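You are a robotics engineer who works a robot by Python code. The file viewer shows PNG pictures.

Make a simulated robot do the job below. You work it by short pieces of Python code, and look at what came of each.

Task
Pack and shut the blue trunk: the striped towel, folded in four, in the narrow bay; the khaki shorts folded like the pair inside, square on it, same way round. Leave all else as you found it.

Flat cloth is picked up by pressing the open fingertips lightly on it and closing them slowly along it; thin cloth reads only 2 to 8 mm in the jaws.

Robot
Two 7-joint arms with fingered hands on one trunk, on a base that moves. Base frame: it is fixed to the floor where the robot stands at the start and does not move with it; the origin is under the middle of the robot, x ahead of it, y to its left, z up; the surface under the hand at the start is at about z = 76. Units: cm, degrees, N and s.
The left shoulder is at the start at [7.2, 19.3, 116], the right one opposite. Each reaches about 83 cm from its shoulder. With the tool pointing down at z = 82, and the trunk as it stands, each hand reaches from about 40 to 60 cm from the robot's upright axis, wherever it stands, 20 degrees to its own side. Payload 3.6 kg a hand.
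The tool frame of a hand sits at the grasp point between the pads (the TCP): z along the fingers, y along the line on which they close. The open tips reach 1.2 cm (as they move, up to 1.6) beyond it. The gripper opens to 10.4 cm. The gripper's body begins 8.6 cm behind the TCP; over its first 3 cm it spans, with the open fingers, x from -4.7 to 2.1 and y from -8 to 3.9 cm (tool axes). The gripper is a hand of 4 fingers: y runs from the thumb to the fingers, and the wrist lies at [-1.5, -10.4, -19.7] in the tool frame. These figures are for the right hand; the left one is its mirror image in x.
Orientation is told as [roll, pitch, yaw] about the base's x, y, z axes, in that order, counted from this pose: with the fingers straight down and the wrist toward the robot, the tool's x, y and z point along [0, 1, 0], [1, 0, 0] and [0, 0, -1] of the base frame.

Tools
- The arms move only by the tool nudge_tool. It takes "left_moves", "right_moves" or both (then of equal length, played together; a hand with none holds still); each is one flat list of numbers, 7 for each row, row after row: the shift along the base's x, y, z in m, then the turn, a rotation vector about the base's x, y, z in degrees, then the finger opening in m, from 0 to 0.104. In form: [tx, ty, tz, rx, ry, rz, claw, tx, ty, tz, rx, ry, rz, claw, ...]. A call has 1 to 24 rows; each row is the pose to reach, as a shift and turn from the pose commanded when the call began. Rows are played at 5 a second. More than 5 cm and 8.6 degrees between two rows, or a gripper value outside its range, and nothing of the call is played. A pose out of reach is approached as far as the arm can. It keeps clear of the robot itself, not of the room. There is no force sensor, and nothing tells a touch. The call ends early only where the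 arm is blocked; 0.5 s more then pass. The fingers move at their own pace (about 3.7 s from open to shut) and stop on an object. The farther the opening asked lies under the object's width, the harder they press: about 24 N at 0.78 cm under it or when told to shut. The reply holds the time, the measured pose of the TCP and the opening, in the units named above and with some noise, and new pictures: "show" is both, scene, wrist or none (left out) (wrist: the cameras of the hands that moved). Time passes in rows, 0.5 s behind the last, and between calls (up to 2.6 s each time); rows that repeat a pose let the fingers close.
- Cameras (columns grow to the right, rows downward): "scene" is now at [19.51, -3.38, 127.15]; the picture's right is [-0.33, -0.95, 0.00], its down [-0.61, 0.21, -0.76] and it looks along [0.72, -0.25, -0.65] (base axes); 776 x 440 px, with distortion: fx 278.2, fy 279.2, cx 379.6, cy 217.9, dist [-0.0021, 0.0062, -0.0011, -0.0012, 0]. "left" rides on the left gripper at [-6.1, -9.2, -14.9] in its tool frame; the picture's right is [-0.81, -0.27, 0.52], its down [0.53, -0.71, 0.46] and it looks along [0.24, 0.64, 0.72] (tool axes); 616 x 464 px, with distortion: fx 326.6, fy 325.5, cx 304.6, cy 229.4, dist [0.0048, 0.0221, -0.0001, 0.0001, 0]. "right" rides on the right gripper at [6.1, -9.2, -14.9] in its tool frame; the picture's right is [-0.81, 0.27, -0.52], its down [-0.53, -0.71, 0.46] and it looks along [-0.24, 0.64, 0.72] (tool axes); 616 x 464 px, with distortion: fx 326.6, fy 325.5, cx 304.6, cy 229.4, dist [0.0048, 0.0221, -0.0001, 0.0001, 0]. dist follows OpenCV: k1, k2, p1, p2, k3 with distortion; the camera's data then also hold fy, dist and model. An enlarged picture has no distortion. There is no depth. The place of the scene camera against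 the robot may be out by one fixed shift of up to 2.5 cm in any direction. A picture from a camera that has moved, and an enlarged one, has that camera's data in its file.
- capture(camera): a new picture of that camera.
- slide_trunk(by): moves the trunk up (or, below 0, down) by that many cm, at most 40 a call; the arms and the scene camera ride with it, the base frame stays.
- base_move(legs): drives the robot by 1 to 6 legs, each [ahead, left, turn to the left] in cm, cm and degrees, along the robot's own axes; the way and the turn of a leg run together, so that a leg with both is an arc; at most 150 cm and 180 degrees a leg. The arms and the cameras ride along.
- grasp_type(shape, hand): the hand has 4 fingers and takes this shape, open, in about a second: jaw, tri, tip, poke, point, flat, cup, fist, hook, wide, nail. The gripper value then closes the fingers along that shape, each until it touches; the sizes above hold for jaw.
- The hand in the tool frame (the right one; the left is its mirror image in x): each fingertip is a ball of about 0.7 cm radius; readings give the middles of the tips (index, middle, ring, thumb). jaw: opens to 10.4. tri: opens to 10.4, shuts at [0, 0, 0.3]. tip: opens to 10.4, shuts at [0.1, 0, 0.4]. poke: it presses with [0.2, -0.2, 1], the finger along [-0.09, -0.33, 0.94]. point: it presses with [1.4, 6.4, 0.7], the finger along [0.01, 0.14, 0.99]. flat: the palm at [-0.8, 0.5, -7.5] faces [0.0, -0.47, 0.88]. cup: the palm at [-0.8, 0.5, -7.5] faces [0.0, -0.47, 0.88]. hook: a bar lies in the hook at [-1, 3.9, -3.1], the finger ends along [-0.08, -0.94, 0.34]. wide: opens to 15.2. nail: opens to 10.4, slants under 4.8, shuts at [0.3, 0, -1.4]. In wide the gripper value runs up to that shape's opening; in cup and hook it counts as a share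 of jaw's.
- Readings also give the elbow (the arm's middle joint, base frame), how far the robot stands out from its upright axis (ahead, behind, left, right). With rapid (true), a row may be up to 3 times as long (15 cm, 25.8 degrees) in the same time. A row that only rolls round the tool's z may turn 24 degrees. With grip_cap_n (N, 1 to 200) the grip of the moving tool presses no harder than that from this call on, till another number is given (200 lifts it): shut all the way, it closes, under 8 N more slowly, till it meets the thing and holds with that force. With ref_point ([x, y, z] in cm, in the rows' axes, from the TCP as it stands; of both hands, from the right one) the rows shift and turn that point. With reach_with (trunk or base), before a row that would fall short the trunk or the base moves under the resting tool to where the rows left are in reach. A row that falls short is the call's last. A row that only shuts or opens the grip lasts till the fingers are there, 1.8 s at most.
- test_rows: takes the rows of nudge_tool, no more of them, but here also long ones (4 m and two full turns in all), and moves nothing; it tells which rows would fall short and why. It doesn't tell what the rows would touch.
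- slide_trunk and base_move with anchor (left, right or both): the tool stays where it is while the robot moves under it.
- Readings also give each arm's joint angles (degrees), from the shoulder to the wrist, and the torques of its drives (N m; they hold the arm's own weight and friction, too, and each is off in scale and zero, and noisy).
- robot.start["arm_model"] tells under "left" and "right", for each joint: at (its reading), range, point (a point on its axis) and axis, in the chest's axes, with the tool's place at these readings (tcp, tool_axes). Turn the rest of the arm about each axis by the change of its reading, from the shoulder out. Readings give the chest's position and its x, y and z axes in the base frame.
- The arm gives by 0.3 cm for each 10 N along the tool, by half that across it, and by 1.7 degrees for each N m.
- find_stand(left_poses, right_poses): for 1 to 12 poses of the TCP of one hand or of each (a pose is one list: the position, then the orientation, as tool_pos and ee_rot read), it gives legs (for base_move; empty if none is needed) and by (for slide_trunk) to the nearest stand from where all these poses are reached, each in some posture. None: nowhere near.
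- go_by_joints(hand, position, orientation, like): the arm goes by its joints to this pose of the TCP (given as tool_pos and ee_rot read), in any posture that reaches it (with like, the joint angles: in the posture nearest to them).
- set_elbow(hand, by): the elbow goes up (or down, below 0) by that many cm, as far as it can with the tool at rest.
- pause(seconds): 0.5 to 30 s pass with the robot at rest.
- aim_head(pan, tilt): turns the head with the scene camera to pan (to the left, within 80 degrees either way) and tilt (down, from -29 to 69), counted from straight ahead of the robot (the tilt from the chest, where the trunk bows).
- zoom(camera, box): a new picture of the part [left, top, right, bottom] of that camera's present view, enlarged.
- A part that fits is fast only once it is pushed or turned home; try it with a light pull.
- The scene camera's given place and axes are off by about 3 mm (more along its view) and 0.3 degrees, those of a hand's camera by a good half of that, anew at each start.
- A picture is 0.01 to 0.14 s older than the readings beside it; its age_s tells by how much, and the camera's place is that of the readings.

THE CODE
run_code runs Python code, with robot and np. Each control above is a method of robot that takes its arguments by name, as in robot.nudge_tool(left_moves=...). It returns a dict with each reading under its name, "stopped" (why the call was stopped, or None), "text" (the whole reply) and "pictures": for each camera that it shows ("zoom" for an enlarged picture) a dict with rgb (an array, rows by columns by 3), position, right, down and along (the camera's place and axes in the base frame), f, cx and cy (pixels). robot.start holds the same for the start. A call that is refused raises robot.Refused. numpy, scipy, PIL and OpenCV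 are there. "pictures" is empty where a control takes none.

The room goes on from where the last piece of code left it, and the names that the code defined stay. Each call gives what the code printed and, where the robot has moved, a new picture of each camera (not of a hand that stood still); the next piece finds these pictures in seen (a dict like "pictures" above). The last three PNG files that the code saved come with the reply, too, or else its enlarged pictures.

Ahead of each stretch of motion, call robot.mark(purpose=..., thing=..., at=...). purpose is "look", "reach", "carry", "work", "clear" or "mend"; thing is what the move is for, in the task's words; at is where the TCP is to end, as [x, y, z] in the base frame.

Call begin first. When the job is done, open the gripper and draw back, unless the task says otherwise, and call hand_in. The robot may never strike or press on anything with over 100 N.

Request:
begin()

```text
The code runs in /workdir/runs/start0.
time_s: 0.0
left_tool_pos: [56.94, 1.24, 92.41]
left_ee_rot: [0.0, 0.0, 0.0]
left_grip_width: 10.36
left_shape: jaw
left_fingertips: [[-0.62, 5.77, 0.27], [1.09, 5.89, 0.44], [2.83, 6.0, 0.05], [0.06, -5.87, 0.15]]
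left_joint angles: [75.6, 8.1, -40.8, 100.7, 12.8, -102.7, 42.8]
left_joint torques: [13.88, -1.69, 4.02, 4.16, -0.48, 0.53, 0.01]
left_elbow: [31.4, 21.8, 96.3]
right_tool_pos: [36.7, -32.66, 94.07]
right_ee_rot: [0.0, 0.0, 0.0]
right_grip_width: 10.36
right_shape: jaw
right_fingertips: [[0.6, 5.79, 0.3], [-1.11, 5.95, 0.42], [-2.77, 5.89, 0.02], [0.03, -5.83, 0.21]]
right_joint angles: [34.8, 125.3, -32.8, 143.8, 40.6, -28.4, 83.7]
right_joint torques: [4.1, 10.04, 4.0, -1.76, -0.13, 0.1, 0.18]
right_elbow: [7.8, -45.6, 133.0]
trunk travel left (down, up): [-39.4, 14.2]
robot x, y, heading: [0.01, 0.03, -0.1]
stands out: [64.0, 26.0, 28.0, 53.0]
chest position: [5.43, -0.0, 117.0]
chest axes: [[0.8768, 0.0, -0.4808], [0.0, 1.0, 0.0], [0.4808, 0.0, 0.8768]]
head pan, tilt: [-19.1, 40.3]
at 0 s; pictures: scene, right, left
```

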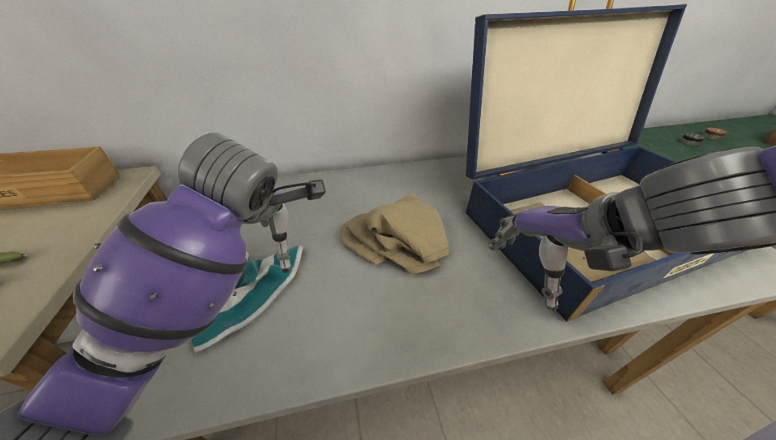

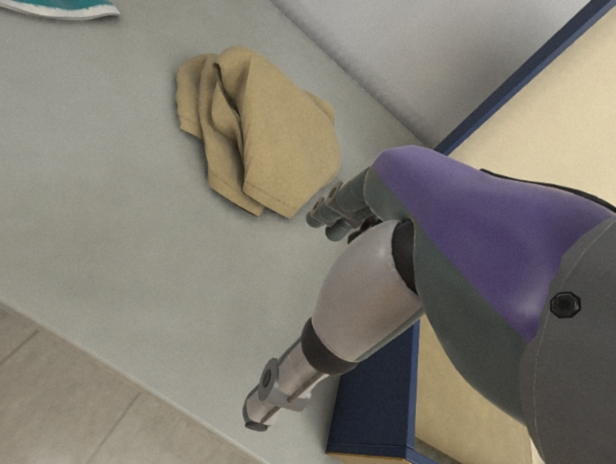

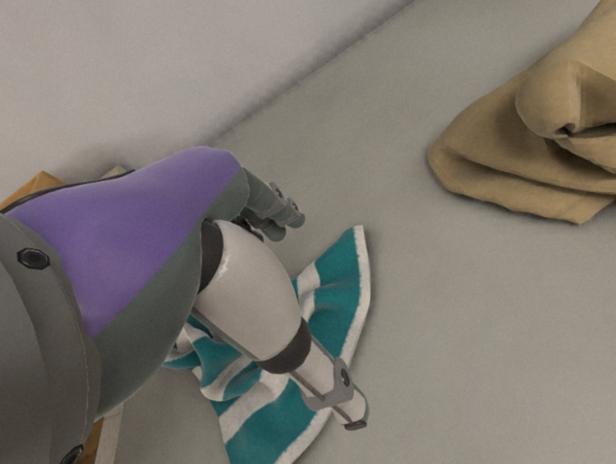

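```python
import numpy as np, cv2, json
from PIL import Image
print(robot.start.keys())
print(robot.start['arm_model'])
for k,v in robot.start['pictures'].items():
    print(k,{a:b for a,b in v.items() if a!='rgb'})
r=robot.zoom(camera='scene',box=[440,0,776,330])
Image.fromarray(r['pictures']['zoom']['rgb']).save('z1.png')
print({a:b for a,b in r['pictures']['zoom'].items() if a!='rgb'}, r['pictures']['zoom']['rgb'].shape)
r=robot.zoom(camera='scene',box=[320,170,480,290])
Image.fromarray(r['pictures']['zoom']['rgb']).save('z2.png')
r=robot.zoom(camera='scene',box=[170,220,350,360])
Image.fromarray(r['pictures']['zoom']['rgb']).save('z3.png')
```

```text
dict_keys(['stopped', 'text', 'time_s', 'left_tool_pos', 'left_ee_rot', 'left_grip_width', 'left_shape', 'left_fingertips', 'left_joint angles', 'left_joint torques', 'left_elbow', 'right_tool_pos', 'right_ee_rot', 'right_grip_width', 'right_shape', 'right_fingertips', 'right_joint angles', 'right_joint torques', 'right_elbow', 'trunk travel left (down, up)', 'robot x, y, heading', 'stands out', 'chest position', 'chest axes', 'head pan, tilt', 'pictures', 'arm_model'])
{'left': {'at': [75.6, 8.07, -40.83, 100.7, 12.8, -102.69, 42.76], 'range': [[-66.0, 170.0], [-23.0, 147.0], [-147.0, 147.0], [2.0, 144.0], [-164.0, 164.0], [-115.0, 115.0], [-172.0, 172.0]], 'point': [[2.0, 12.46, 0.0], [2.0, 19.26, 0.0], [10.98, 20.57, -2.31], [32.73, 21.75, -5.61], [36.49, 15.7, 0.92], [38.34, 2.73, 15.48], [43.35, 2.74, 13.22]], 'axis': [[0.0, -1.0, 0.0], [0.2487, 0.0, 0.9686], [-0.959, -0.1404, 0.2463], [-0.0597, -0.7492, -0.6597], [-0.0942, 0.6622, -0.7434], [-0.2784, -0.7345, -0.6189], [-0.9118, -0.0004, 0.4106]], 'slides': [False, False, False, False, False, False, False], 'tcp': [56.98, 1.24, 3.21], 'tool_axes': [[-0.0005, 1.0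, -0.0001], [0.8767, 0.0005, 0.4811], [0.4811, 0.0001, -0.8767]]}, 'right': {'at': [34.8, 125.34, -32.81, 143.77, 40.63, -28.42, 83.73], 'range': [[-66.0, 170.0], [-23.0, 147.0], [-147.0, 147.0], [2.0, 144.0], [-164.0, 164.0], [-115.0, 115.0], [-172.0, 172.0]], 'point': [[2.0, -12.46, 0.0], [2.0, -19.26, 0.0], [-1.09, -26.9, 4.45], [-5.55, -45.63, 15.16], [3.68, -43.41, 13.36], [19.81, -34.16, 7.21], [24.82, -34.16, 4.95]], 'axis': [[0.0, -1.0, 0.0], [-0.8211, 0.0, -0.5707], [-0.3301, -0.8157, 0.475], [0.0536, 0.4862, 0.8722], [0.8233, 0.4727, -0.3141], [0.4086, -0.1097, 0.9061], [0.9116, -0.0004, -0.4112]], 'slides': [False, False, False, False, False, False, False], 'tcp': [38.45, -32.66, -5.07], 'tool_axes': [[0.0005, 1.0, 0.0002], [0.877, -0.0006, 0.4806], [0.4806, -0.0001, -0.877]]}}
scene {'position': array([ 19.51,  -3.38, 127.15]), 'right': array([-0.3264, -0.9452,  0.    ]), 'down': array([-0.6119,  0.2113, -0.7622]), 'along': array([ 0.7204, -0.2488, -0.6474]), 'f': 278.2, 'cx': 379.6, 'cy': 217.9, 'fy': 279.2, 'dist': array([-0.0021,  0.0062, -0.0011, -0.0012,  0.    ]), 'model': 'radial', 'age_s': 0.098}
right {'position': array([ 27.5 , -26.58, 108.99]), 'right': array([ 0.2737, -0.8105,  0.5178]), 'down': array([-0.7143, -0.5319, -0.4548]), 'along': array([ 0.644 , -0.2454, -0.7246]), 'f': 326.6, 'cx': 304.6, 'cy': 229.4, 'fy': 325.5, 'dist': array([ 0.0048,  0.0221, -0.0001,  0.0001,  0.    ]), 'model': 'radial', 'age_s': 0.106}
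left {'position': array([ 47.76,  -4.94, 107.35]), 'right': array([-0.2755, -0.8107, -0.5166]), 'down': array([-0.7128,  0.5329, -0.4561]), 'along': array([ 0.645 ,  0.2426, -0.7247]), 'f': 326.6, 'cx': 304.6, 'cy': 229.4, 'fy': 325.5, 'dist': array([ 0.0048,  0.0221, -0.0001,  0.0001,  0.    ]), 'model': 'radial', 'age_s': 0.115}
{'position': array([ 19.51,  -3.38, 127.15]), 'right': array([-0.3264, -0.9452,  0.    ]), 'down': array([-0.6119,  0.2113, -0.7622]), 'along': array([ 0.7204, -0.2488, -0.6474]), 'f': 374.9, 'cx': 247.1, 'cy': 291.5, 'age_s': 0.098} (443, 776, 3)
at 0 s; pictures: z1.png, z2.png, z3.png
```

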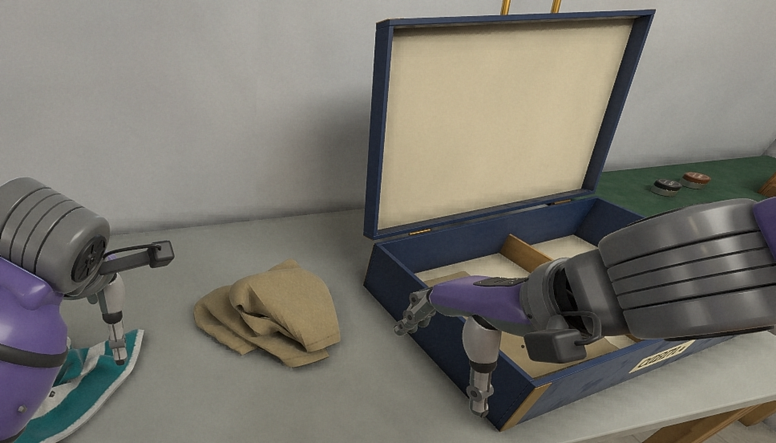

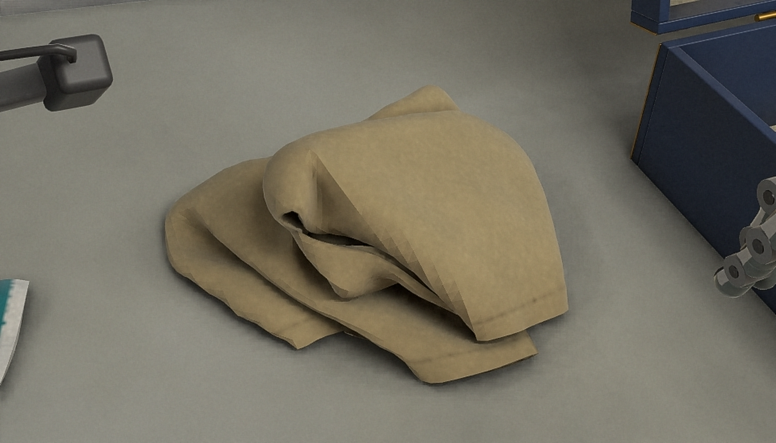

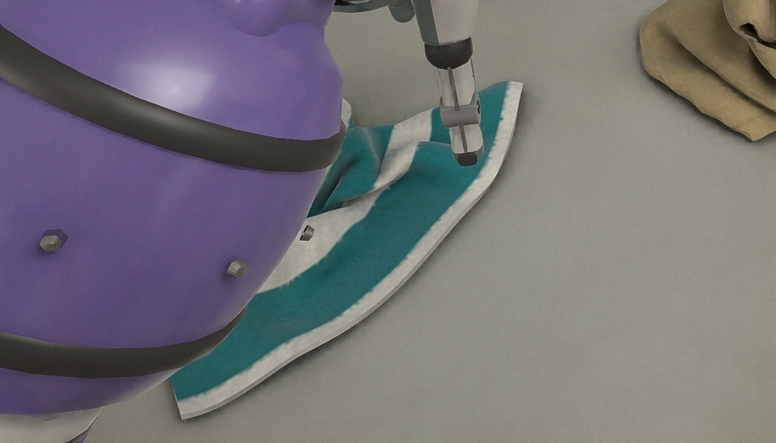

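```python
from scipy.spatial.transform import Rotation as Rot
def ray(c,u,v):
    fy=c.get('fy',c['f'])
    if 'dist' in c and c['dist'] is not None:
        K=np.array([[c['f'],0,c['cx']],[0,fy,c['cy']],[0,0,1.]])
        p=cv2.undistortPoints(np.array([[[u,v]]],float),K,np.array(c['dist'],float))[0,0]
    else: p=np.array([(u-c['cx'])/c['f'],(v-c['cy'])/fy])
    d=np.array(c['along'])+p[0]*np.array(c['right'])+p[1]*np.array(c['down'])
    return np.array(c['position'],float),d/np.linalg.norm(d)
def bp(c,u,v,z=76.):
    o,d=ray(c,u,v); return o+d*(z-o[2])/d[2]
def proj(c,P):
    P=np.atleast_2d(np.array(P,float))-np.array(c['position'])
    X=np.stack([P@np.array(c['right']),P@np.array(c['down']),P@np.array(c['along'])],1)
    x=X[:,0]/X[:,2]; y=X[:,1]/X[:,2]
    if 'dist' in c and c['dist'] is not None:
        k1,k2,p1,p2,k3=c['dist']; r2=x*x+y*y; s=1+k1*r2+k2*r2*r2+k3*r2**3
        x,y=x*s+2*p1*x*y+p2*(r2+2*x*x), y*s+p1*(r2+2*y*y)+2*p2*x*y
    return np.stack([c['f']*x+c['cx'],c.get('fy',c['f'])*y+c['cy']],1)
def tri(*obs):
    A=np.zeros((3,3));b=np.zeros(3);R=[]
    for c,u,v in obs:
        o,d=ray(c,u,v);M=np.eye(3)-np.outer(d,d);A+=M;b+=M@o;R.append((o,M))
    p=np.linalg.solve(A,b)
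    return p.round(2),[round(float(np.linalg.norm(M@(p-o))),2) for o,M in R]
def ortho(c,x0,x1,y0,y1,z=76.,s=10,name=None,grid=5):
    xs=np.arange(x1,x0,-1/s); ys=np.arange(y1,y0,-1/s)
    Y,X=np.meshgrid(ys,xs)
    uv=proj(c,np.stack([X.ravel(),Y.ravel(),np.full(X.size,z)],1)).astype(np.float32)
    im=cv2.remap(np.ascontiguousarray(c['rgb']),uv[:,0].reshape(X.shape),uv[:,1].reshape(X.shape),cv2.INTER_CUBIC)
    if grid:
        ov=im.copy()
        for x in np.arange(np.ceil(x0/grid)*grid,x1,grid):
            r=int(round((x1-x)*s)); cv2.line(ov,(0,r),(im.shape[1],r),(255,255,0),1)
        for y in np.arange(np.ceil(y0/grid)*grid,y1,grid):
            q=int(round((y1-y)*s)); cv2.line(ov,(q,0),(q,im.shape[0]),(255,255,0),1)
        im=cv2.addWeighted(im,0.8,ov,0.2,0)
        for x in np.arange(np.ceil(x0/grid)*grid,x1,grid):
            cv2.putText(im,'%d'%x,(2,int((x1-x)*s)+4),cv2.FONT_HERSHEY_SIMPLEX,0.4,(255,0,0),1)
        for y in np.arange(np.ceil(y0/grid)*grid,y1,grid):
            cv2.putText(im,'%d'%y,(int((y1-y)*s)-10,12),cv2.FONT_HERSHEY_SIMPLEX,0.4,(255,0,0),1)
    if name: Image.fromarray(im).save(name)
    return im
S0=robot.start['pictures']['scene'];L0=robot.start['pictures']['left'];R0=robot.start['pictures']['right']
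ortho(S0,15,100,-100,45,s=7,name='o.png')
print(tri((S0,304,247),(L0,363,226),(R0,120,14)))
print(tri((S0,381,262),(L0,582,223)))
print(tri((S0,419,260),(R0,291,218)))
```

```text
(array([71. , -1.4, 76.5]), [0.33, 0.26, 0.1])
(array([ 58.81, -16.84,  78.26]), [0.56, 0.56])
(array([ 85.46, -43.24,  42.76]), [1.39, 1.39])
at 0 s; pictures: o.png
```

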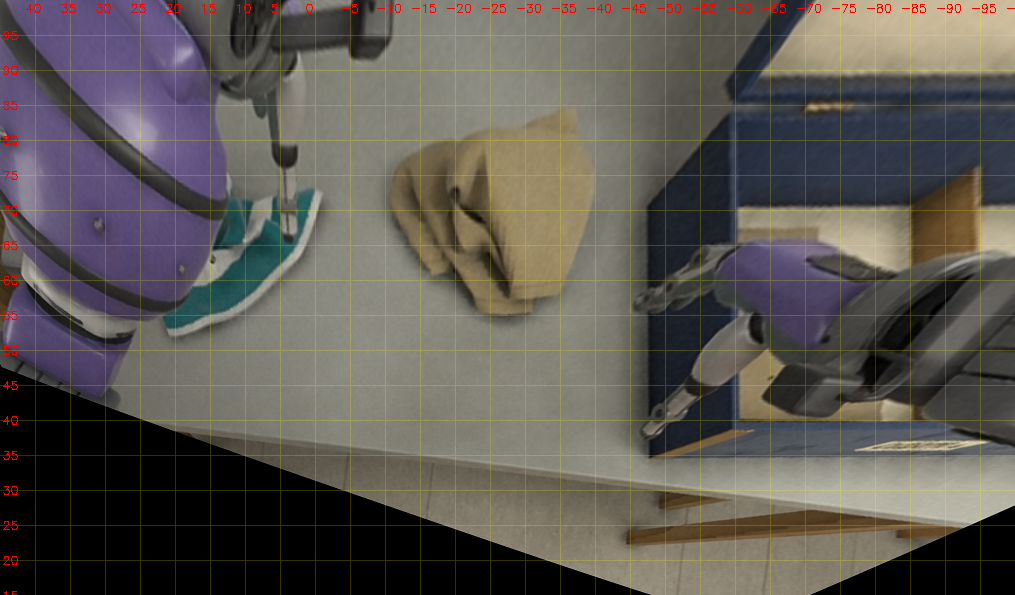

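```python
from scipy.spatial.transform import Slerp
RB=np.array([[0,1,0],[1,0,0],[0,0,-1.]]).T
def RR(rpy): return Rot.from_euler('xyz',rpy,degrees=True)
def toolR(rpy): return RR(rpy).as_matrix()@RB
last=robot.start
CMD={}
def sync(r,hands=('left','right')):
    for h in hands:
        g=CMD[h][2] if h in CMD else 10.4
        CMD[h]=[np.array(r[h+'_tool_pos'],float),RR(r[h+'_ee_rot']),g]
sync(last)
def show(r,keys=('tool_pos','ee_rot','grip_width','elbow','joint angles')):
    print('t',r['time_s'],'stopped:',r['stopped'])
    for h in ('left','right'):
        print(' ',h,*[r[h+'_'+k] for k in keys])
    print('  base',r['robot x, y, heading'],'chest',r['chest position'],'trunk',r['trunk travel left (down, up)'],'out',r['stands out'])
def torows(h,poses):
    p0,R0_,g0=CMD[h]; out=[]
    for p,R,g in poses:
        out+=list((np.array(p)-p0)/100)+list((R*R0_.inv()).as_rotvec(degrees=True))+[float(np.clip(g,0,15.2))/100]
    return [float(x) for x in out]
def norm_wp(h,wps):
    cur=CMD[h]; out=[cur]
    for w in wps:
        w=list(w)+[None]*(3-len(w))
        p=cur[0] if w[0] is None else np.array(w[0],float)
        R=cur[1] if w[1] is None else (w[1] if isinstance(w[1],Rot) else RR(w[1]))
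        g=cur[2] if w[2] is None else w[2]
        cur=[p,R,g]; out.append(cur)
    return out
def plan(left=None,right=None,v=4.0,w=7.5,minn=1):
    # waypoints (pos,rpy,grip); both hands pass their k-th waypoints together
    W={h:norm_wp(h,x) for h,x in (('left',left),('right',right)) if x}
    n=len(next(iter(W.values())))-1
    vs=v if hasattr(v,'__len__') else [v]*n
    P={h:[] for h in W}
    for k in range(n):
        m=minn
        for h in W:
            a,b=W[h][k],W[h][k+1]
            m=max(m,int(np.ceil(np.linalg.norm(b[0]-a[0])/vs[k]-1e-6)),int(np.ceil(np.degrees((b[1]*a[1].inv()).magnitude())/w-1e-6)))
        for h in W:
            a,b=W[h][k],W[h][k+1]; rv=(b[1]*a[1].inv()).as_rotvec()
            for i in range(1,m+1):
                t=i/m; P[h].append([a[0]+(b[0]-a[0])*t,Rot.from_rotvec(rv*t)*a[1],a[2]+(b[2]-a[2])*t])
    return P
def play(P,show_='none',**kw):
    global last
    n=len(next(iter(P.values()))); nc=int(np.ceil(n/24)); sz=int(np.ceil(n/nc))
    for i in range(0,n,sz):
        args={h+'_moves':torows(h,P[h][i:i+sz]) for h in P}
        r=robot.nudge_tool(show=show_,**args,**kw); last=r
        for h in P: CMD[h]=list(P[h][min(i+sz,n)-1])
        bad=[h for h in P if np.linalg.norm(np.array(r[h+'_tool_pos'])-CMD[h][0])>1.5]
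        if r['stopped'] or bad:
            print('!! stopped',r['stopped'],bad); print(r['text'][:900]); sync(r,list(P)); break
    return r
def move(left=None,right=None,v=4.0,w=7.5,minn=1,**kw):
    r=play(plan(left,right,v,w,minn),**kw); show(r); return r
def test(left=None,right=None):
    a={h+'_moves':torows(h,norm_wp(h,x)[1:]) for h,x in (('left',left),('right',right)) if x}
    r=robot.test_rows(**a); print(r['text']); return r
test(left=[([45,32,100],[0,0,0])],right=[([50,-12,98],[0,0,0])])
test(left=[([52,21,77],[0,0,0])],right=[([70,-1,77],[0,0,0])])
r=robot.find_stand(left_poses=[[53,20,77,0,0,0]],right_poses=[[70,-1,77,0,0,0]]);print(r['text'])
```

```text
every row is in reach
left fingertips at the last pose, as now bent (base frame): [[50.8, 31.4, 99.7], [50.9, 33.1, 99.6], [51.0, 34.8, 100.0], [39.1, 32.0, 99.8]]
right fingertips at the last pose, as now bent (base frame): [[55.8, -11.4, 97.7], [55.9, -13.1, 97.6], [55.9, -14.8, 98.0], [44.1, -12.0, 97.8]]
every row is in reach
left fingertips at the last pose, as now bent (base frame): [[57.8, 20.4, 76.7], [57.9, 22.1, 76.6], [58.0, 23.8, 77.0], [46.1, 21.0, 76.8]]
right fingertips at the last pose, as now bent (base frame): [[75.8, -0.4, 76.7], [75.9, -2.1, 76.6], [75.9, -3.8, 77.0], [64.1, -1.0, 76.8]]
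legs: [[15.0, 0.0, 0.0]]
by: 0.0
at 0 s; pictures: scene
```

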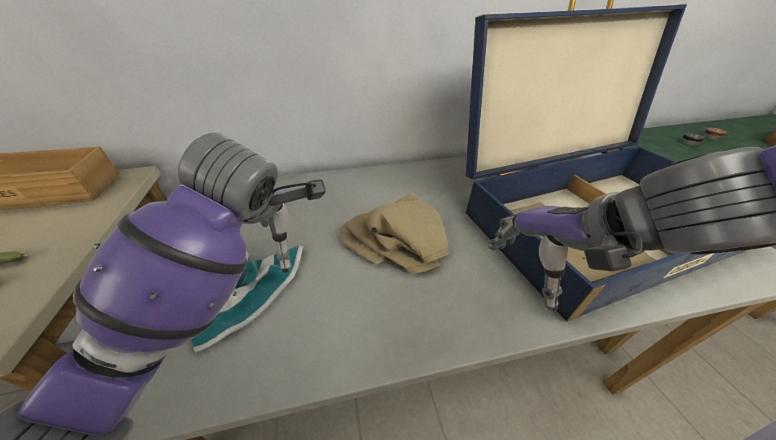

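```python
robot.mark(purpose='reach',thing='striped towel',at=[44,32,98])
r=move(left=[([44,32,98],[0,0,0],7)],right=[([52,-14,96],[0,0,0],7)])
```

```text
t 2.3 stopped: None
  left [44.04, 31.98, 98.02] [-0.1, -0.1, -0.1] 7.11 [12.6, 47.5, 103.4] [39.8, 64.0, 7.1, 131.5, 58.9, -90.4, 33.7]
  right [51.97, -13.99, 95.98] [-0.1, 0.1, -0.1] 7.06 [28.9, -38.3, 128.2] [-27.3, 138.6, 48.1, 121.2, 61.5, -55.2, 89.8]
  base [0.01, 0.03, -0.1] chest [5.44, -0.01, 116.94] trunk [-39.4, 14.2] out [59.0, 26.0, 55.0, 46.0]
at 2 s; pictures: scene, right, left
```

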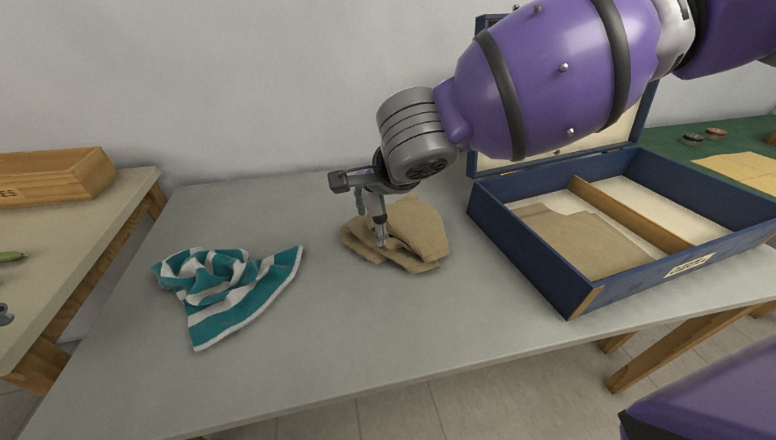

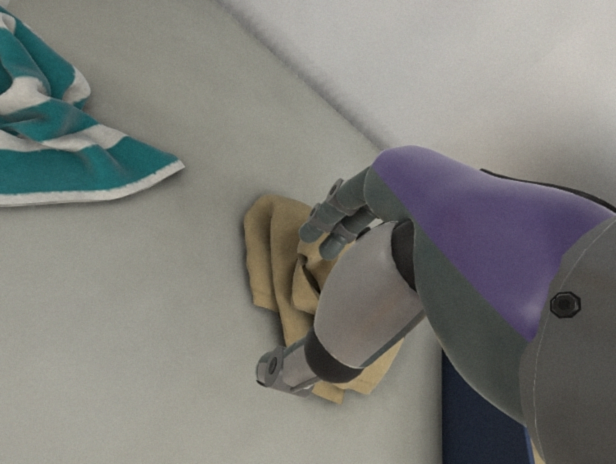

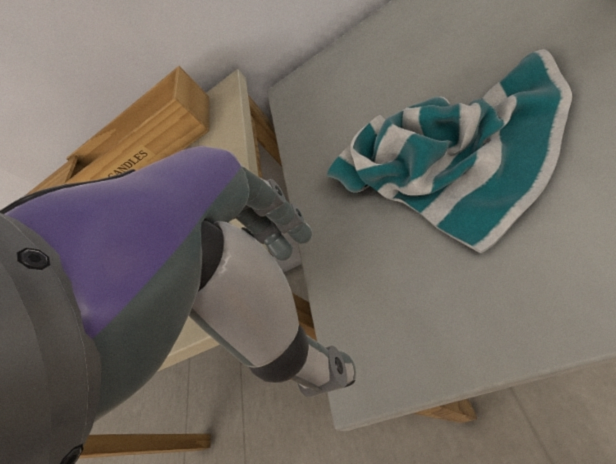

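```python
S1=seen['scene'];L1=seen['left'];R1=seen['right']
def zoom(cam,box,name=None):
    c=robot.zoom(camera=cam,box=[int(b) for b in box])['pictures']['zoom']
    if name: Image.fromarray(c['rgb']).save(name)
    return c
Zt=zoom('scene',[460,140,776,320],'z1.png')
Zs=zoom('scene',[490,185,670,287],'z2.png')
Zw=zoom('scene',[130,235,330,360],'z3.png')
```

```text
at 2 s; pictures: z1.png, z2.png, z3.png
```

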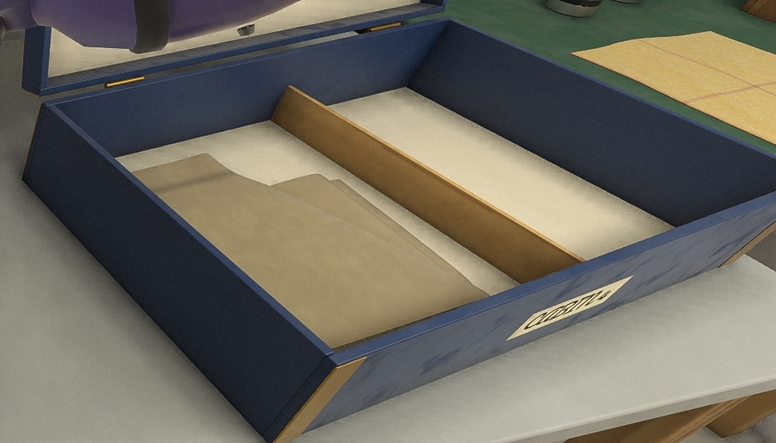

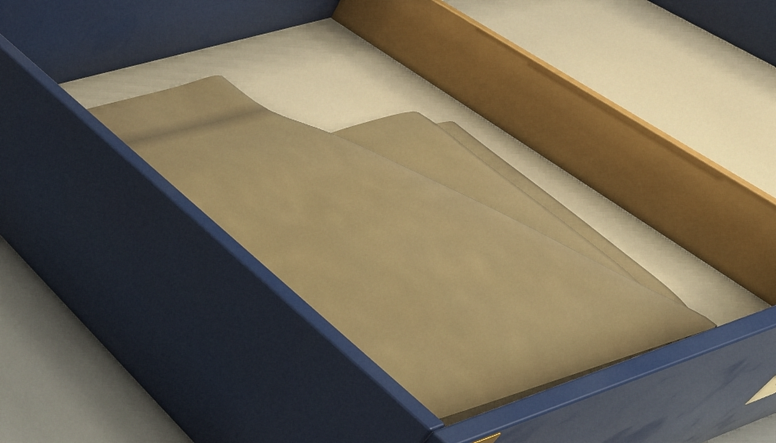

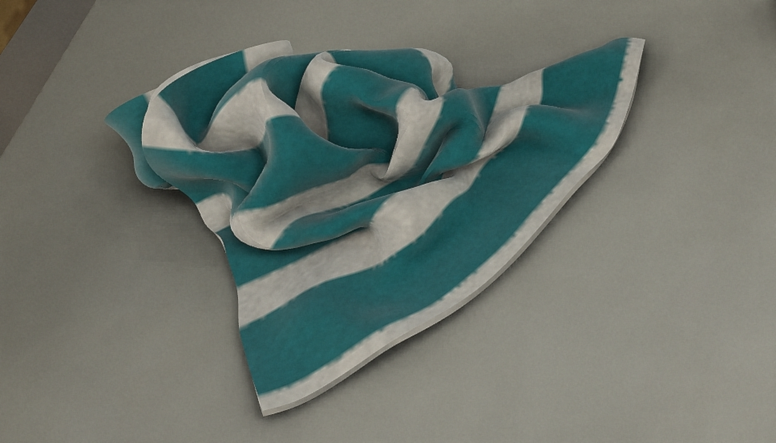

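```python
ortho(Zs,32,75,-105,-45,z=78.5,s=16,name='o1.png')
# trunk geometry
for n,(u,v) in dict(bl_far=(23,179),bl_near=(272,443),br_near=(722,267)).items(): print(n,bp(Zt,u,v,76).round(1))
for z in (84,85,86,87):
    print(z,[bp(Zt,u,v,z).round(1) for u,v in [(43,102),(334,356),(450,18)]])
for n,(u,v) in dict(div_far_floor=(271,121),far_right_floor=(407,87)).items(): print(n,bp(Zt,u,v,77).round(1))
ZL=zoom('left',[310,30,600,270],'z2.png')
ZR=zoom('right',[0,0,260,230],'z3.png')
```

```text
bl_far [ 70.2 -47.5  76. ]
bl_near [ 34.7 -48.   76. ]
br_near [  34.7 -107.    76. ]
84 [array([ 73.6, -50.5,  84. ]), array([ 36.3, -51.2,  84. ]), array([  73.5, -115.7,   84. ])]
85 [array([ 72.4, -49.4,  85. ]), array([ 35.9, -50.1,  85. ]), array([  72.2, -113.1,   85. ])]
86 [array([ 71.1, -48.3,  86. ]), array([ 35.5, -49. ,  86. ]), array([  71. , -110.5,   86. ])]
87 [array([ 69.8, -47.2,  87. ]), array([ 35.1, -47.9,  87. ]), array([  69.7, -107.9,   87. ])]
div_far_floor [ 69.  -83.2  77. ]
far_right_floor [  69.3 -107.5   77. ]
at 2 s; pictures: o1.png, z2.png, z3.png
```

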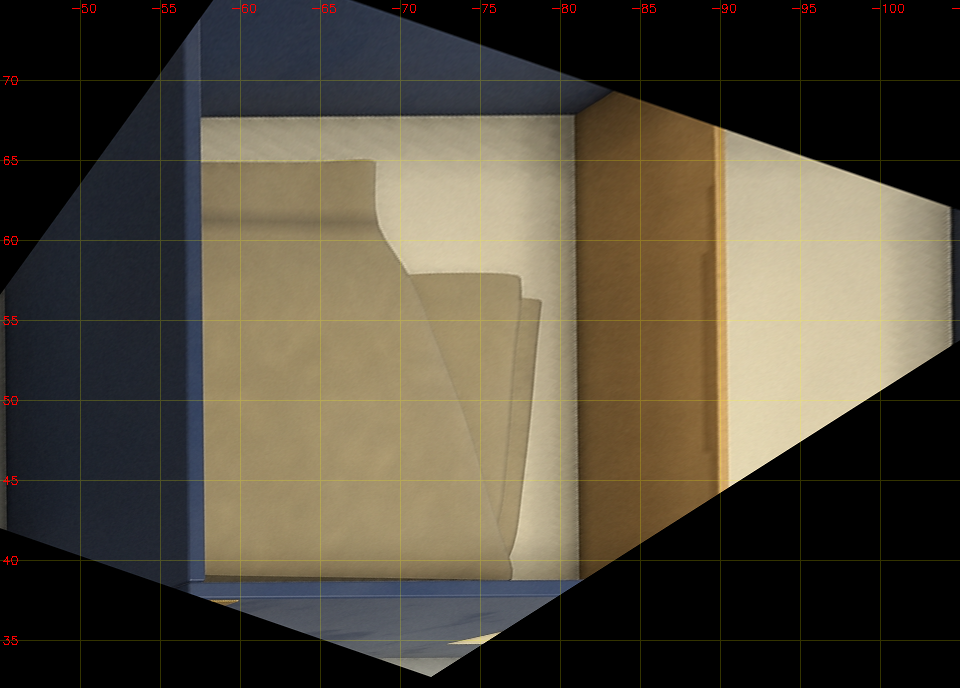

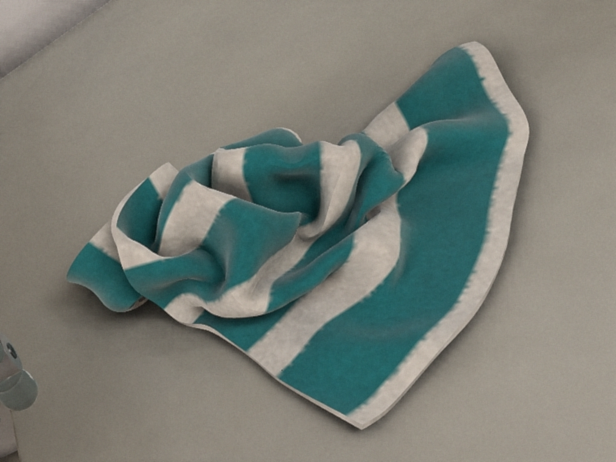

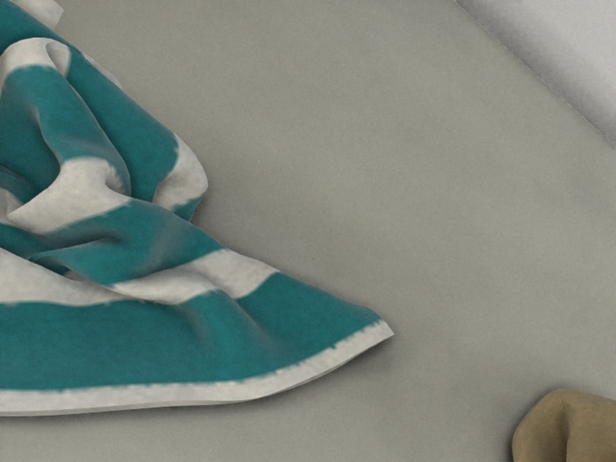

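```python
print('far corner hands',tri((ZL,480,42),(ZR,394,334),(L0,363,226),(R0,120,14)))
print('far corner scene',bp(Zw,645,39,76.5),bp(Zw,645,39,77))
print('near L',bp(ZL,361,429,76.3),'scene',bp(Zw,264,415,76.3),tri((ZL,361,429),(Zw,264,415)))
print('table corners: far-left',tri((S1,178,187),(L1,269,88)),'near-left',bp(L1,336,430,76))
print('front edge',[bp(S1,u,v,76).round(1) for u,v in [(170,438),(400,383),(600,333),(770,296)]])
print('back edge',[bp(S1,u,v,76).round(1) for u,v in [(178,187),(320,172),(465,156)]])
a=ortho(S1,30,100,-50,45,z=76.3,s=8); b=ortho(L1,30,100,-50,45,z=76.3,s=8); c=ortho(R1,30,100,-50,45,z=76.3,s=8)
Image.fromarray(a).save('o1.png');Image.fromarray(b).save('o2.png');Image.fromarray(c).save('o3.png')
```

```text
far corner hands (array([70.72, -1.57, 76.56]), [0.19, 0.21, 0.15, 0.07])
far corner scene [71.78675893 -1.14946159 76.5       ] [71.27028572 -1.17160567 77.        ]
near L [50.68218146 20.29515531 76.3       ] scene [51.61388409 20.51787033 76.3       ] (array([50.81, 20.26, 76.91]), [0.37, 0.37])
table corners: far-left (array([110.97,  33.3 ,  76.72]), [0.01, 0.01]) near-left [41.30783393 43.02406124 76.        ]
front edge [array([39.4, 22.2, 76. ]), array([ 35. , -12.4,  76. ]), array([ 30.6, -51.8,  76. ]), array([ 25.4, -92.5,  76. ])]
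back edge [array([112.3,  33.8,  76. ]), array([106.6, -11.3,  76. ]), array([100.2, -66. ,  76. ])]
at 2 s; pictures: o1.png, o2.png, o3.png
```

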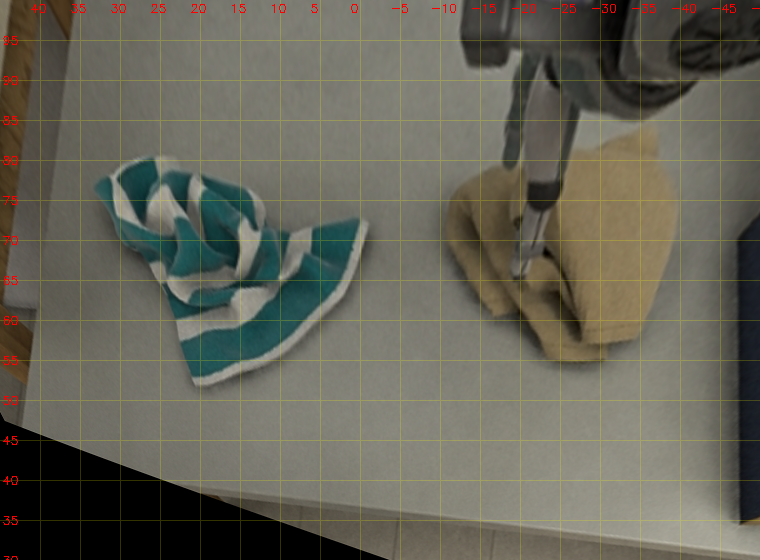

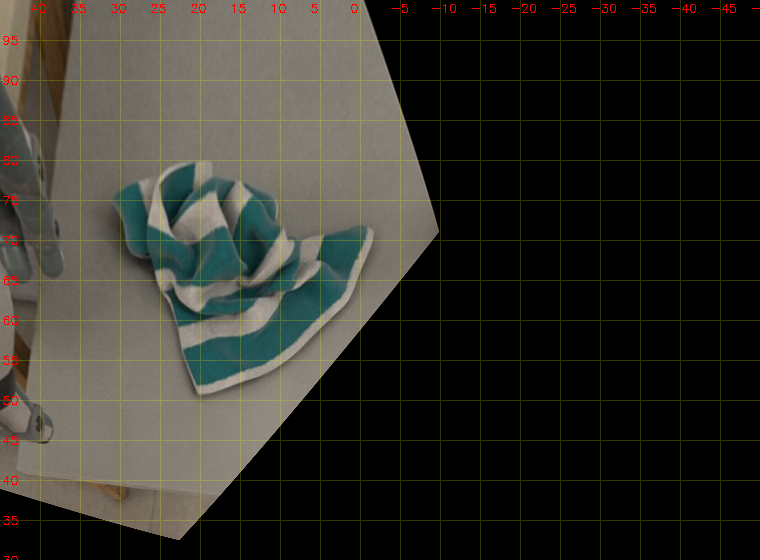

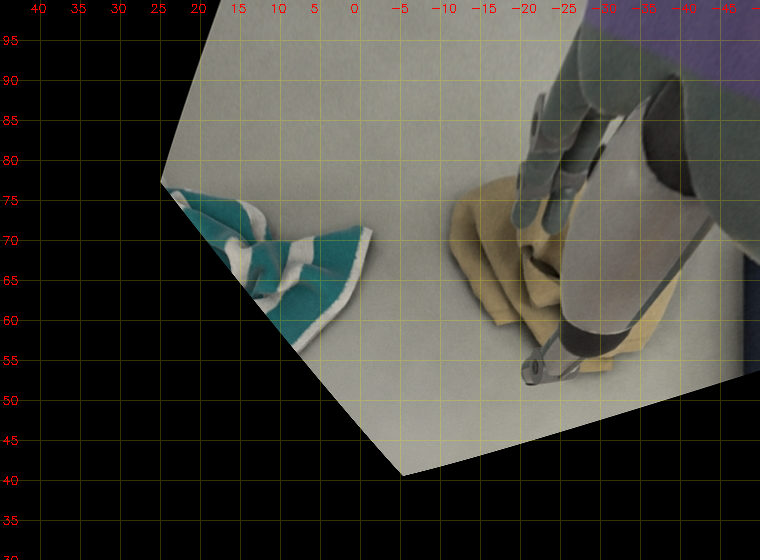

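```python
print(last['left_fingertips'],last['right_fingertips'])
ortho(ZL,45,80,-6,28,z=76.4,s=22,name='o1.png',grid=2)
ortho(ZR,55,80,-8,20,z=76.4,s=22,name='o2.png',grid=2)
test(left=[([54.5,18.7,82],[0,0,15]),([54.5,18.7,77],[0,0,15]),([56,22,100],[0,-20,10]),([52,25.5,128],[0,-50,0]),([46,25.5,124],[0,-50,0]),([72,25.5,98],[0,-20,0]),([48,25.5,78],[0,0,0])],
     right=[([69.5,2.5,82],[0,0,65]),([69.5,2.5,77],[0,0,65]),([66,2,100],[0,-20,40]),([52,0.5,128],[0,-50,0]),([46,0.5,124],[0,-50,0]),([72,0.5,98],[0,-20,0]),([48,0.5,78],[0,0,0])])
```

```text
[[-0.61, 4.84, 0.51], [1.15, 4.08, 0.41], [2.7, 4.25, 0.04], [0.03, -3.9, 0.27]] [[0.61, 4.7, 0.53], [-1.03, 4.12, 0.4], [-2.62, 4.35, 0.02], [-0.01, -3.93, 0.31]]
left hand would fall short: row 5 (row 5: joint 4 at its end (1 is at the shoulder); short by 1.8 cm and 0.0 degrees; another posture of the arm reaches the last pose; with reach_with the robot looks for a place from which the rows are in reach)
right hand would fall short: row 1, 2, 3, 4, 5, 6, 7 (row 1: joint 1, 2 at its end (1 is at the shoulder); short by 13.2 cm and 30.0 degrees; another posture of the arm reaches the last pose; with reach_with the robot looks for a place from which the rows are in reach)
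left fingertips at the last pose, as now bent (base frame): [[52.8, 24.9, 77.5], [52.1, 26.6, 77.6], [52.3, 28.2, 78.0], [44.1, 25.5, 77.7]]
right fingertips at the last pose, as now bent (base frame): [[52.7, 1.1, 77.5], [52.1, -0.6, 77.6], [52.3, -2.2, 78.0], [44.1, 0.5, 77.7]]
at 2 s; pictures: scene, o1.png, o2.png
```

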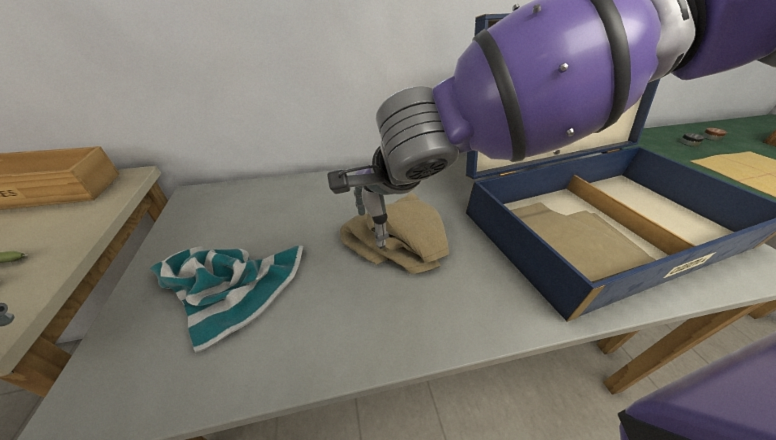

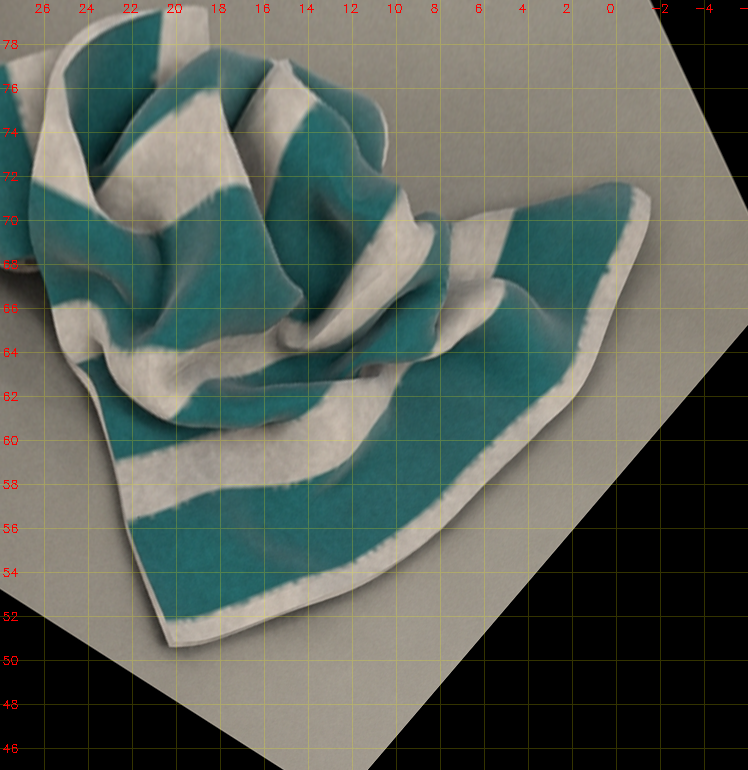

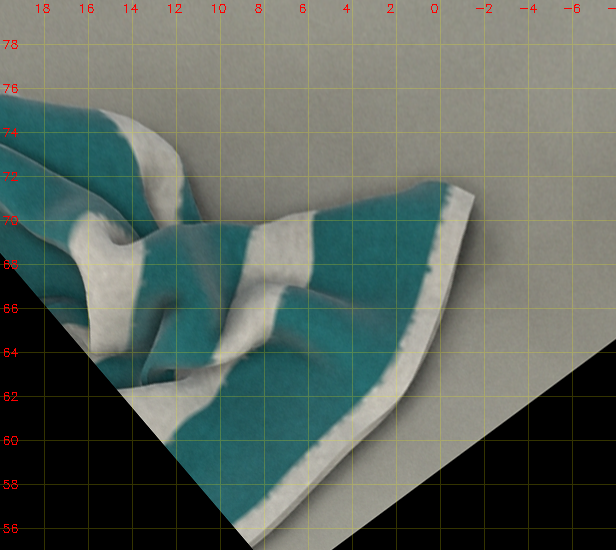

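```python
from scipy.optimize import least_squares
AM=robot.start['arm_model']
def fk(h,q,chest=None):
    m=AM[h]; T=np.eye(4); pts=[]
    for i in range(7):
        a=np.array(m['axis'][i]);a/=np.linalg.norm(a);p=np.array(m['point'][i])
        pts.append(T[:3,:3]@p+T[:3,3])
        R=Rot.from_rotvec(a*np.radians(q[i]-m['at'][i])).as_matrix()
        E=np.eye(4);E[:3,:3]=R;E[:3,3]=p-R@p;T=T@E
    tcp=T[:3,:3]@np.array(m['tcp'])+T[:3,3]; A=T[:3,:3]@np.array(m['tool_axes']).T
    cp,cA=chest if chest is not None else chest_of(last)
    return cp+cA@tcp,cA@A,[cp+cA@p for p in pts]
def chest_of(r,dx=0,dy=0,dz=0): return np.array(r['chest position'])+[dx,dy,dz],np.array(r['chest axes']).T
def ik(h,p,rpy,q0,chest=None,wq=0.002,margin=3):
    Rt=toolR(rpy); rg=np.array(AM[h]['range']); lo=rg[:,0]+margin;hi=rg[:,1]-margin
    q0=np.clip(q0,lo+.01,hi-.01)
    def f(q):
        t,A,_=fk(h,q,chest)
        return np.r_[t-np.array(p),Rot.from_matrix(A@Rt.T).as_rotvec()*25,(q-q0)*wq]
    s=least_squares(f,q0,bounds=(lo,hi)); e=f(s.x)
    return s.x,np.linalg.norm(e[:3]),np.degrees(np.linalg.norm(e[3:6])/25)
def sols(h,p,rpy,chest=None,n=25):
    rg=np.array(AM[h]['range']);out=[];rs=np.random.RandomState(0)
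    for i in range(n):
        q,e,ea=ik(h,p,rpy,rs.uniform(rg[:,0],rg[:,1]),chest,wq=1e-4)
        if e<.2 and ea<1: out.append((np.min(np.minimum(q-rg[:,0],rg[:,1]-q)),q,fk(h,q,chest)[2][3]))
    out.sort(key=lambda x:-x[0])
    for m,q,el in out[:8]: print('  margin %.0f'%m,q.round(0),'elbow',el.round(0))
    if not out: print('  none')
    return out
for h in ('left','right'):
    t,A,pts=fk(h,last[h+'_joint angles']); print(t.round(1),np.round(pts,1).tolist())
for dx,dy in ((0,0),(8,8),(12,10)):
    print(dx,dy); o=sols('right',[69,2.5,77],[0,0,60],chest_of(last,dx,dy))
```

```text
[44. 32. 98.] [[7.2, 12.4, 116.0], [7.2, 19.2, 116.0], [8.0, 27.7, 111.9], [12.6, 47.5, 103.4], [20.7, 44.4, 107.8], [33.6, 33.5, 117.7], [36.9, 33.5, 113.3]]
[ 52. -14.  96.] [[7.2, -12.5, 116.0], [7.2, -19.3, 116.0], [13.0, -25.5, 119.9], [28.9, -38.3, 128.2], [34.8, -31.5, 124.6], [41.6, -15.5, 115.7], [44.9, -15.5, 111.3]]
0 0
  none
8 8
  margin 45 [ 80.  22. -53.  66.  69. -58. -34.] elbow [ 39. -21.  98.]
  margin 40 [ 75.  17. -42.  66.  61. -64. -37.] elbow [ 39. -19.  96.]
  margin 38 [ 73.  15. -37.  66.  57. -67. -39.] elbow [ 38. -18.  96.]
  margin 37 [ 72.  14. -34.  66.  55. -68. -40.] elbow [ 38. -17.  95.]
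  margin 36 [ 71.  13. -32.  66.  53. -69. -41.] elbow [ 38. -17.  95.]
  margin 31 [  73.   15.  -36.   66. -123.   67.  141.] elbow [ 38. -18.  96.]
  margin 30 [ 111.   24. -117.   66.  -58.   27.  142.] elbow [ 44. -22. 111.]
  margin 16 [ 66.  -7.   4.  66.  23. -84. -59.] elbow [36. -7. 93.]
12 10
  margin 54 [ 77.  31. -57.  80.  70. -56. -27.] elbow [ 41. -23.  98.]
  margin 51 [ 72.  28. -49.  80.  65. -61. -29.] elbow [ 40. -22.  96.]
  margin 45 [ 66.  22. -37.  80.  58. -68. -33.] elbow [ 39. -20.  94.]
  margin 44 [ 65.  21. -34.  80.  56. -70. -34.] elbow [ 39. -19.  94.]
  margin 25 [  66.   22.  -36.   80. -123.   68.  147.] elbow [ 39. -20.  94.]
  margin 25 [  66.   22.  -36.   80. -123.   68.  147.] elbow [ 39. -20.  94.]
  margin 19 [ 118.   29. -128.   80.  -58.   18.  147.] elbow [ 48. -23. 114.]
  margin 18 [ 58.  -5.   2.  80.  26. -89. -56.] elbow [37. -7. 90.]
at 2 s; pictures: none, as the robot has not moved
```

```python
robot.mark(purpose='look',thing='striped towel',at=[44,32,98])
last=robot.aim_head(pan=0,tilt=58); show(last)
```

```text
t 3.5 stopped: None
  left [44.05, 31.98, 98.01] [0.0, 0.0, 0.0] 5.15 [12.7, 47.5, 103.4] [40.1, 64.0, 6.8, 131.5, 58.7, -90.6, 33.9]
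  right [51.98, -13.98, 96.02] [0.0, 0.0, 0.0] 5.04 [28.9, -38.3, 128.3] [-27.2, 138.6, 48.0, 121.3, 61.3, -55.1, 89.9]
  base [0.01, 0.03, -0.1] chest [5.44, -0.0, 116.95] trunk [-39.4, 14.2] out [59.0, 26.0, 55.0, 46.0]
at 4 s; pictures: scene, right, left
```

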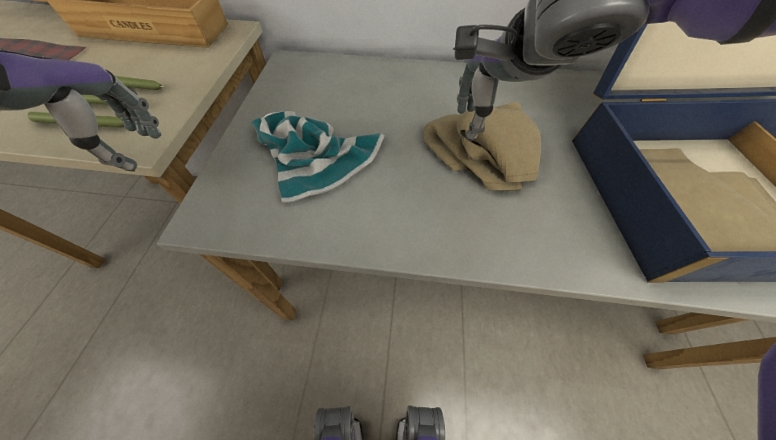

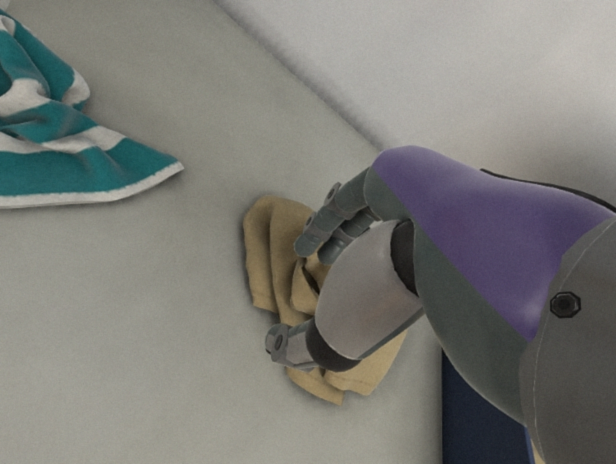

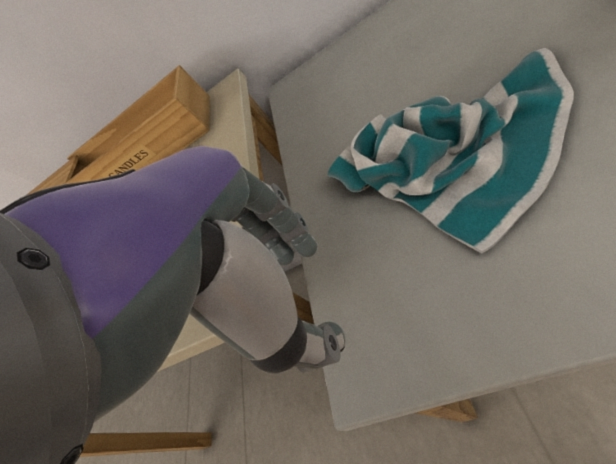

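```python
print(last['text']); print(CMD['left'][2])
S2=seen['scene']; print({a:b for a,b in S2.items() if a!='rgb'})
for z in (20,40,60): print(z,bp(S2,335,408,z).round(1))
print('leg',bp(S2,292,318,0).round(1),bp(S2,650,362,0).round(1),bp(S2,660,327,0).round(1),bp(S2,102,263,0).round(1))
print('far corner',bp(S2,384,134,76.5),'near',bp(S2,282,203,76.3))
```

```text
time_s: 3.5
left_tool_pos: [44.05, 31.98, 98.01]
left_ee_rot: [0.0, 0.0, 0.0]
left_grip_width: 5.15
left_shape: jaw
left_fingertips: [[-0.53, 3.36, 0.4], [1.13, 3.79, 0.39], [2.7, 4.25, 0.04], [-0.05, -2.63, 0.19]]
left_joint angles: [40.1, 64.0, 6.8, 131.5, 58.7, -90.6, 33.9]
left_joint torques: [7.06, 8.47, 5.89, 0.87, -0.39, 0.64, -0.03]
left_elbow: [12.7, 47.5, 103.4]
right_tool_pos: [51.98, -13.98, 96.02]
right_ee_rot: [0.0, 0.0, 0.0]
right_grip_width: 5.04
right_shape: jaw
right_fingertips: [[0.57, 3.35, 0.42], [-1.07, 3.87, 0.43], [-2.62, 4.35, 0.02], [0.12, -2.73, 0.31]]
right_joint angles: [-27.2, 138.6, 48.0, 121.3, 61.3, -55.1, 89.9]
right_joint torques: [12.76, 2.17, 5.89, -2.67, -0.34, 0.07, 0.18]
right_elbow: [28.9, -38.3, 128.3]
trunk travel left (down, up): [-39.4, 14.2]
robot x, y, heading: [0.01, 0.03, -0.1]
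stands out: [59.0, 26.0, 55.0, 46.0]
chest position: [5.44, -0.0, 116.95]
chest axes: [[0.8765, 0.0, -0.4814], [0.0, 1.0, 0.0], [0.4814, 0.0, 0.8765]]
head pan, tilt: [0.0, 57.9]
7.0
{'position': array([1.7930e+01, 1.0000e-02, 1.2422e+02]), 'right': array([ 2.e-04, -1.e+00,  0.e+00]), 'down': array([-8.474e-01, -1.000e-04, -5.309e-01]), 'along': array([ 5.309e-01,  1.000e-04, -8.474e-01]), 'f': 278.2, 'cx': 379.6, 'cy': 217.9, 'fy': 279.2, 'dist': array([-0.0021,  0.0062, -0.0011, -0.0012,  0.    ]), 'model': 'radial', 'age_s': 0.094}
20 [13.9 13.8 20. ]
40 [14.7 11.1 40. ]
60 [15.4  8.5 60. ]
leg [45.1 37.7  0. ] [  28.3 -107.5    0. ] [  41.5 -118.5    0. ] [ 70.3 131.9   0. ]
far corner [72.402115   -1.08498527 76.5       ] near [51.61941739 20.51402243 76.3       ]
at 4 s; pictures: none, as the robot has not moved
```

```python
ch=chest_of(last,6,12)
qn=np.array([60,25,-30,90,50,-70,0.])
def chain(h,poses,ch,q=None):
    q=qn.copy() if q is None else np.array(q,float)
    rg=np.array(AM[h]['range'])
    for p,rpy in poses:
        q,e,ea=ik(h,p,rpy,q,ch); el=fk(h,q,ch)[2][3]
        print(h,p,rpy,'err %.1f %.1f'%(e,ea),q.round(0),'m %.0f'%np.min(np.minimum(q-rg[:,0],rg[:,1]-q)),'elbow',el.round(0))
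    return q
chain('right',[([69,2.5,85],[0,0,60]),([69,2.5,77],[0,0,60]),([64,1,100],[0,-20,30]),([55,0,126],[0,-40,0]),([48,0,126],[0,-40,0]),([48,0,126],[0,-55,15]),([72,0,100],[0,-20,0]),([50,0,78],[0,0,0])],ch)
for p in (-20,-35,-50,-65):
    print(p); sols('right',[48,0,126],[0,p,0],ch,n=12)
```

```text
right [69, 2.5, 85] [0, 0, 60] err 0.0 0.0 [ 80.  19. -33.  68.  61. -77. -38.] m 38 elbow [ 38. -16.  99.]
right [69, 2.5, 77] [0, 0, 60] err 0.0 0.0 [ 76.  16. -34.  58.  61. -67. -47.] m 39 elbow [ 37. -14.  97.]
right [64, 1, 100] [0, -20, 30] err 0.0 0.0 [ 65.  19. -12. 115.  38. -85.   1.] m 29 elbow [ 33. -17.  94.]
right [55, 0, 126] [0, -40, 0] err 0.0 0.0 [ 117.   37.  -42.  135.   38. -112.   60.] m 3 elbow [ 39. -24. 118.]
right [48, 0, 126] [0, -40, 0] err 1.0 2.0 [ 139.   44.  -55.  141.   59. -112.   78.] m 3 elbow [ 35. -27. 126.]
right [48, 0, 126] [0, -55, 15] err 4.2 7.8 [150.  66. -72. 141.  58. -69.  70.] m 3 elbow [ 26. -35. 125.]
right [72, 0, 100] [0, -20, 0] err 0.0 0.0 [120.  40. -93. 101.  36. -64.  76.] m 43 elbow [ 39. -25. 116.]
right [50, 0, 78] [0, 0, 0] err 0.0 0.0 [  98.   48. -106.  126.   21.  -74.   95.] m 18 elbow [ 34. -28. 107.]
-20
  margin 10 [ 23. 137.  55. 128.  96. -66.  78.] elbow [ 17. -27. 140.]
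  margin 3 [  33.  144.   43.  128.  -78.   55. -104.] elbow [ 13. -24. 142.]
  margin 3 [ 33. 144.  43. 128. 102. -55.  76.] elbow [ 13. -24. 142.]
  margin 3 [ 33. 144.  43. 128. 102. -55.  76.] elbow [ 13. -24. 142.]
  margin 3 [  33.  144.   43.  128.  -78.   55. -104.] elbow [ 13. -24. 142.]
  margin 3 [ 143.   43.  -56.  128. -103.  112. -105.] elbow [ 35. -27. 127.]
-35
  margin 3 [ 27. 136.  52. 141.  77. -64.  96.] elbow [ 16. -27. 140.]
  margin 3 [ 34. 141.  44. 141.  78. -57.  98.] elbow [ 13. -26. 141.]
  margin 3 [ 38. 144.  40. 141.  78. -52.  99.] elbow [ 11. -24. 142.]
  margin 3 [ 139.   45.  -54.  141. -117.  112. -101.] elbow [ 35. -28. 126.]
  margin 3 [  38.  144.   40.  141. -102.   52.  -81.] elbow [ 11. -24. 142.]
  margin 3 [  38.  144.   40.  141. -102.   52.  -81.] elbow [ 11. -24. 142.]
  margin 3 [ 38. 144.  40. 141.  78. -52.  99.] elbow [ 11. -24. 142.]
  margin 3 [ 139.   45.  -54.  141.   63. -112.   79.] elbow [ 35. -28. 126.]
-50
  none
-65
  none
at 4 s; pictures: none, as the robot has not moved
```

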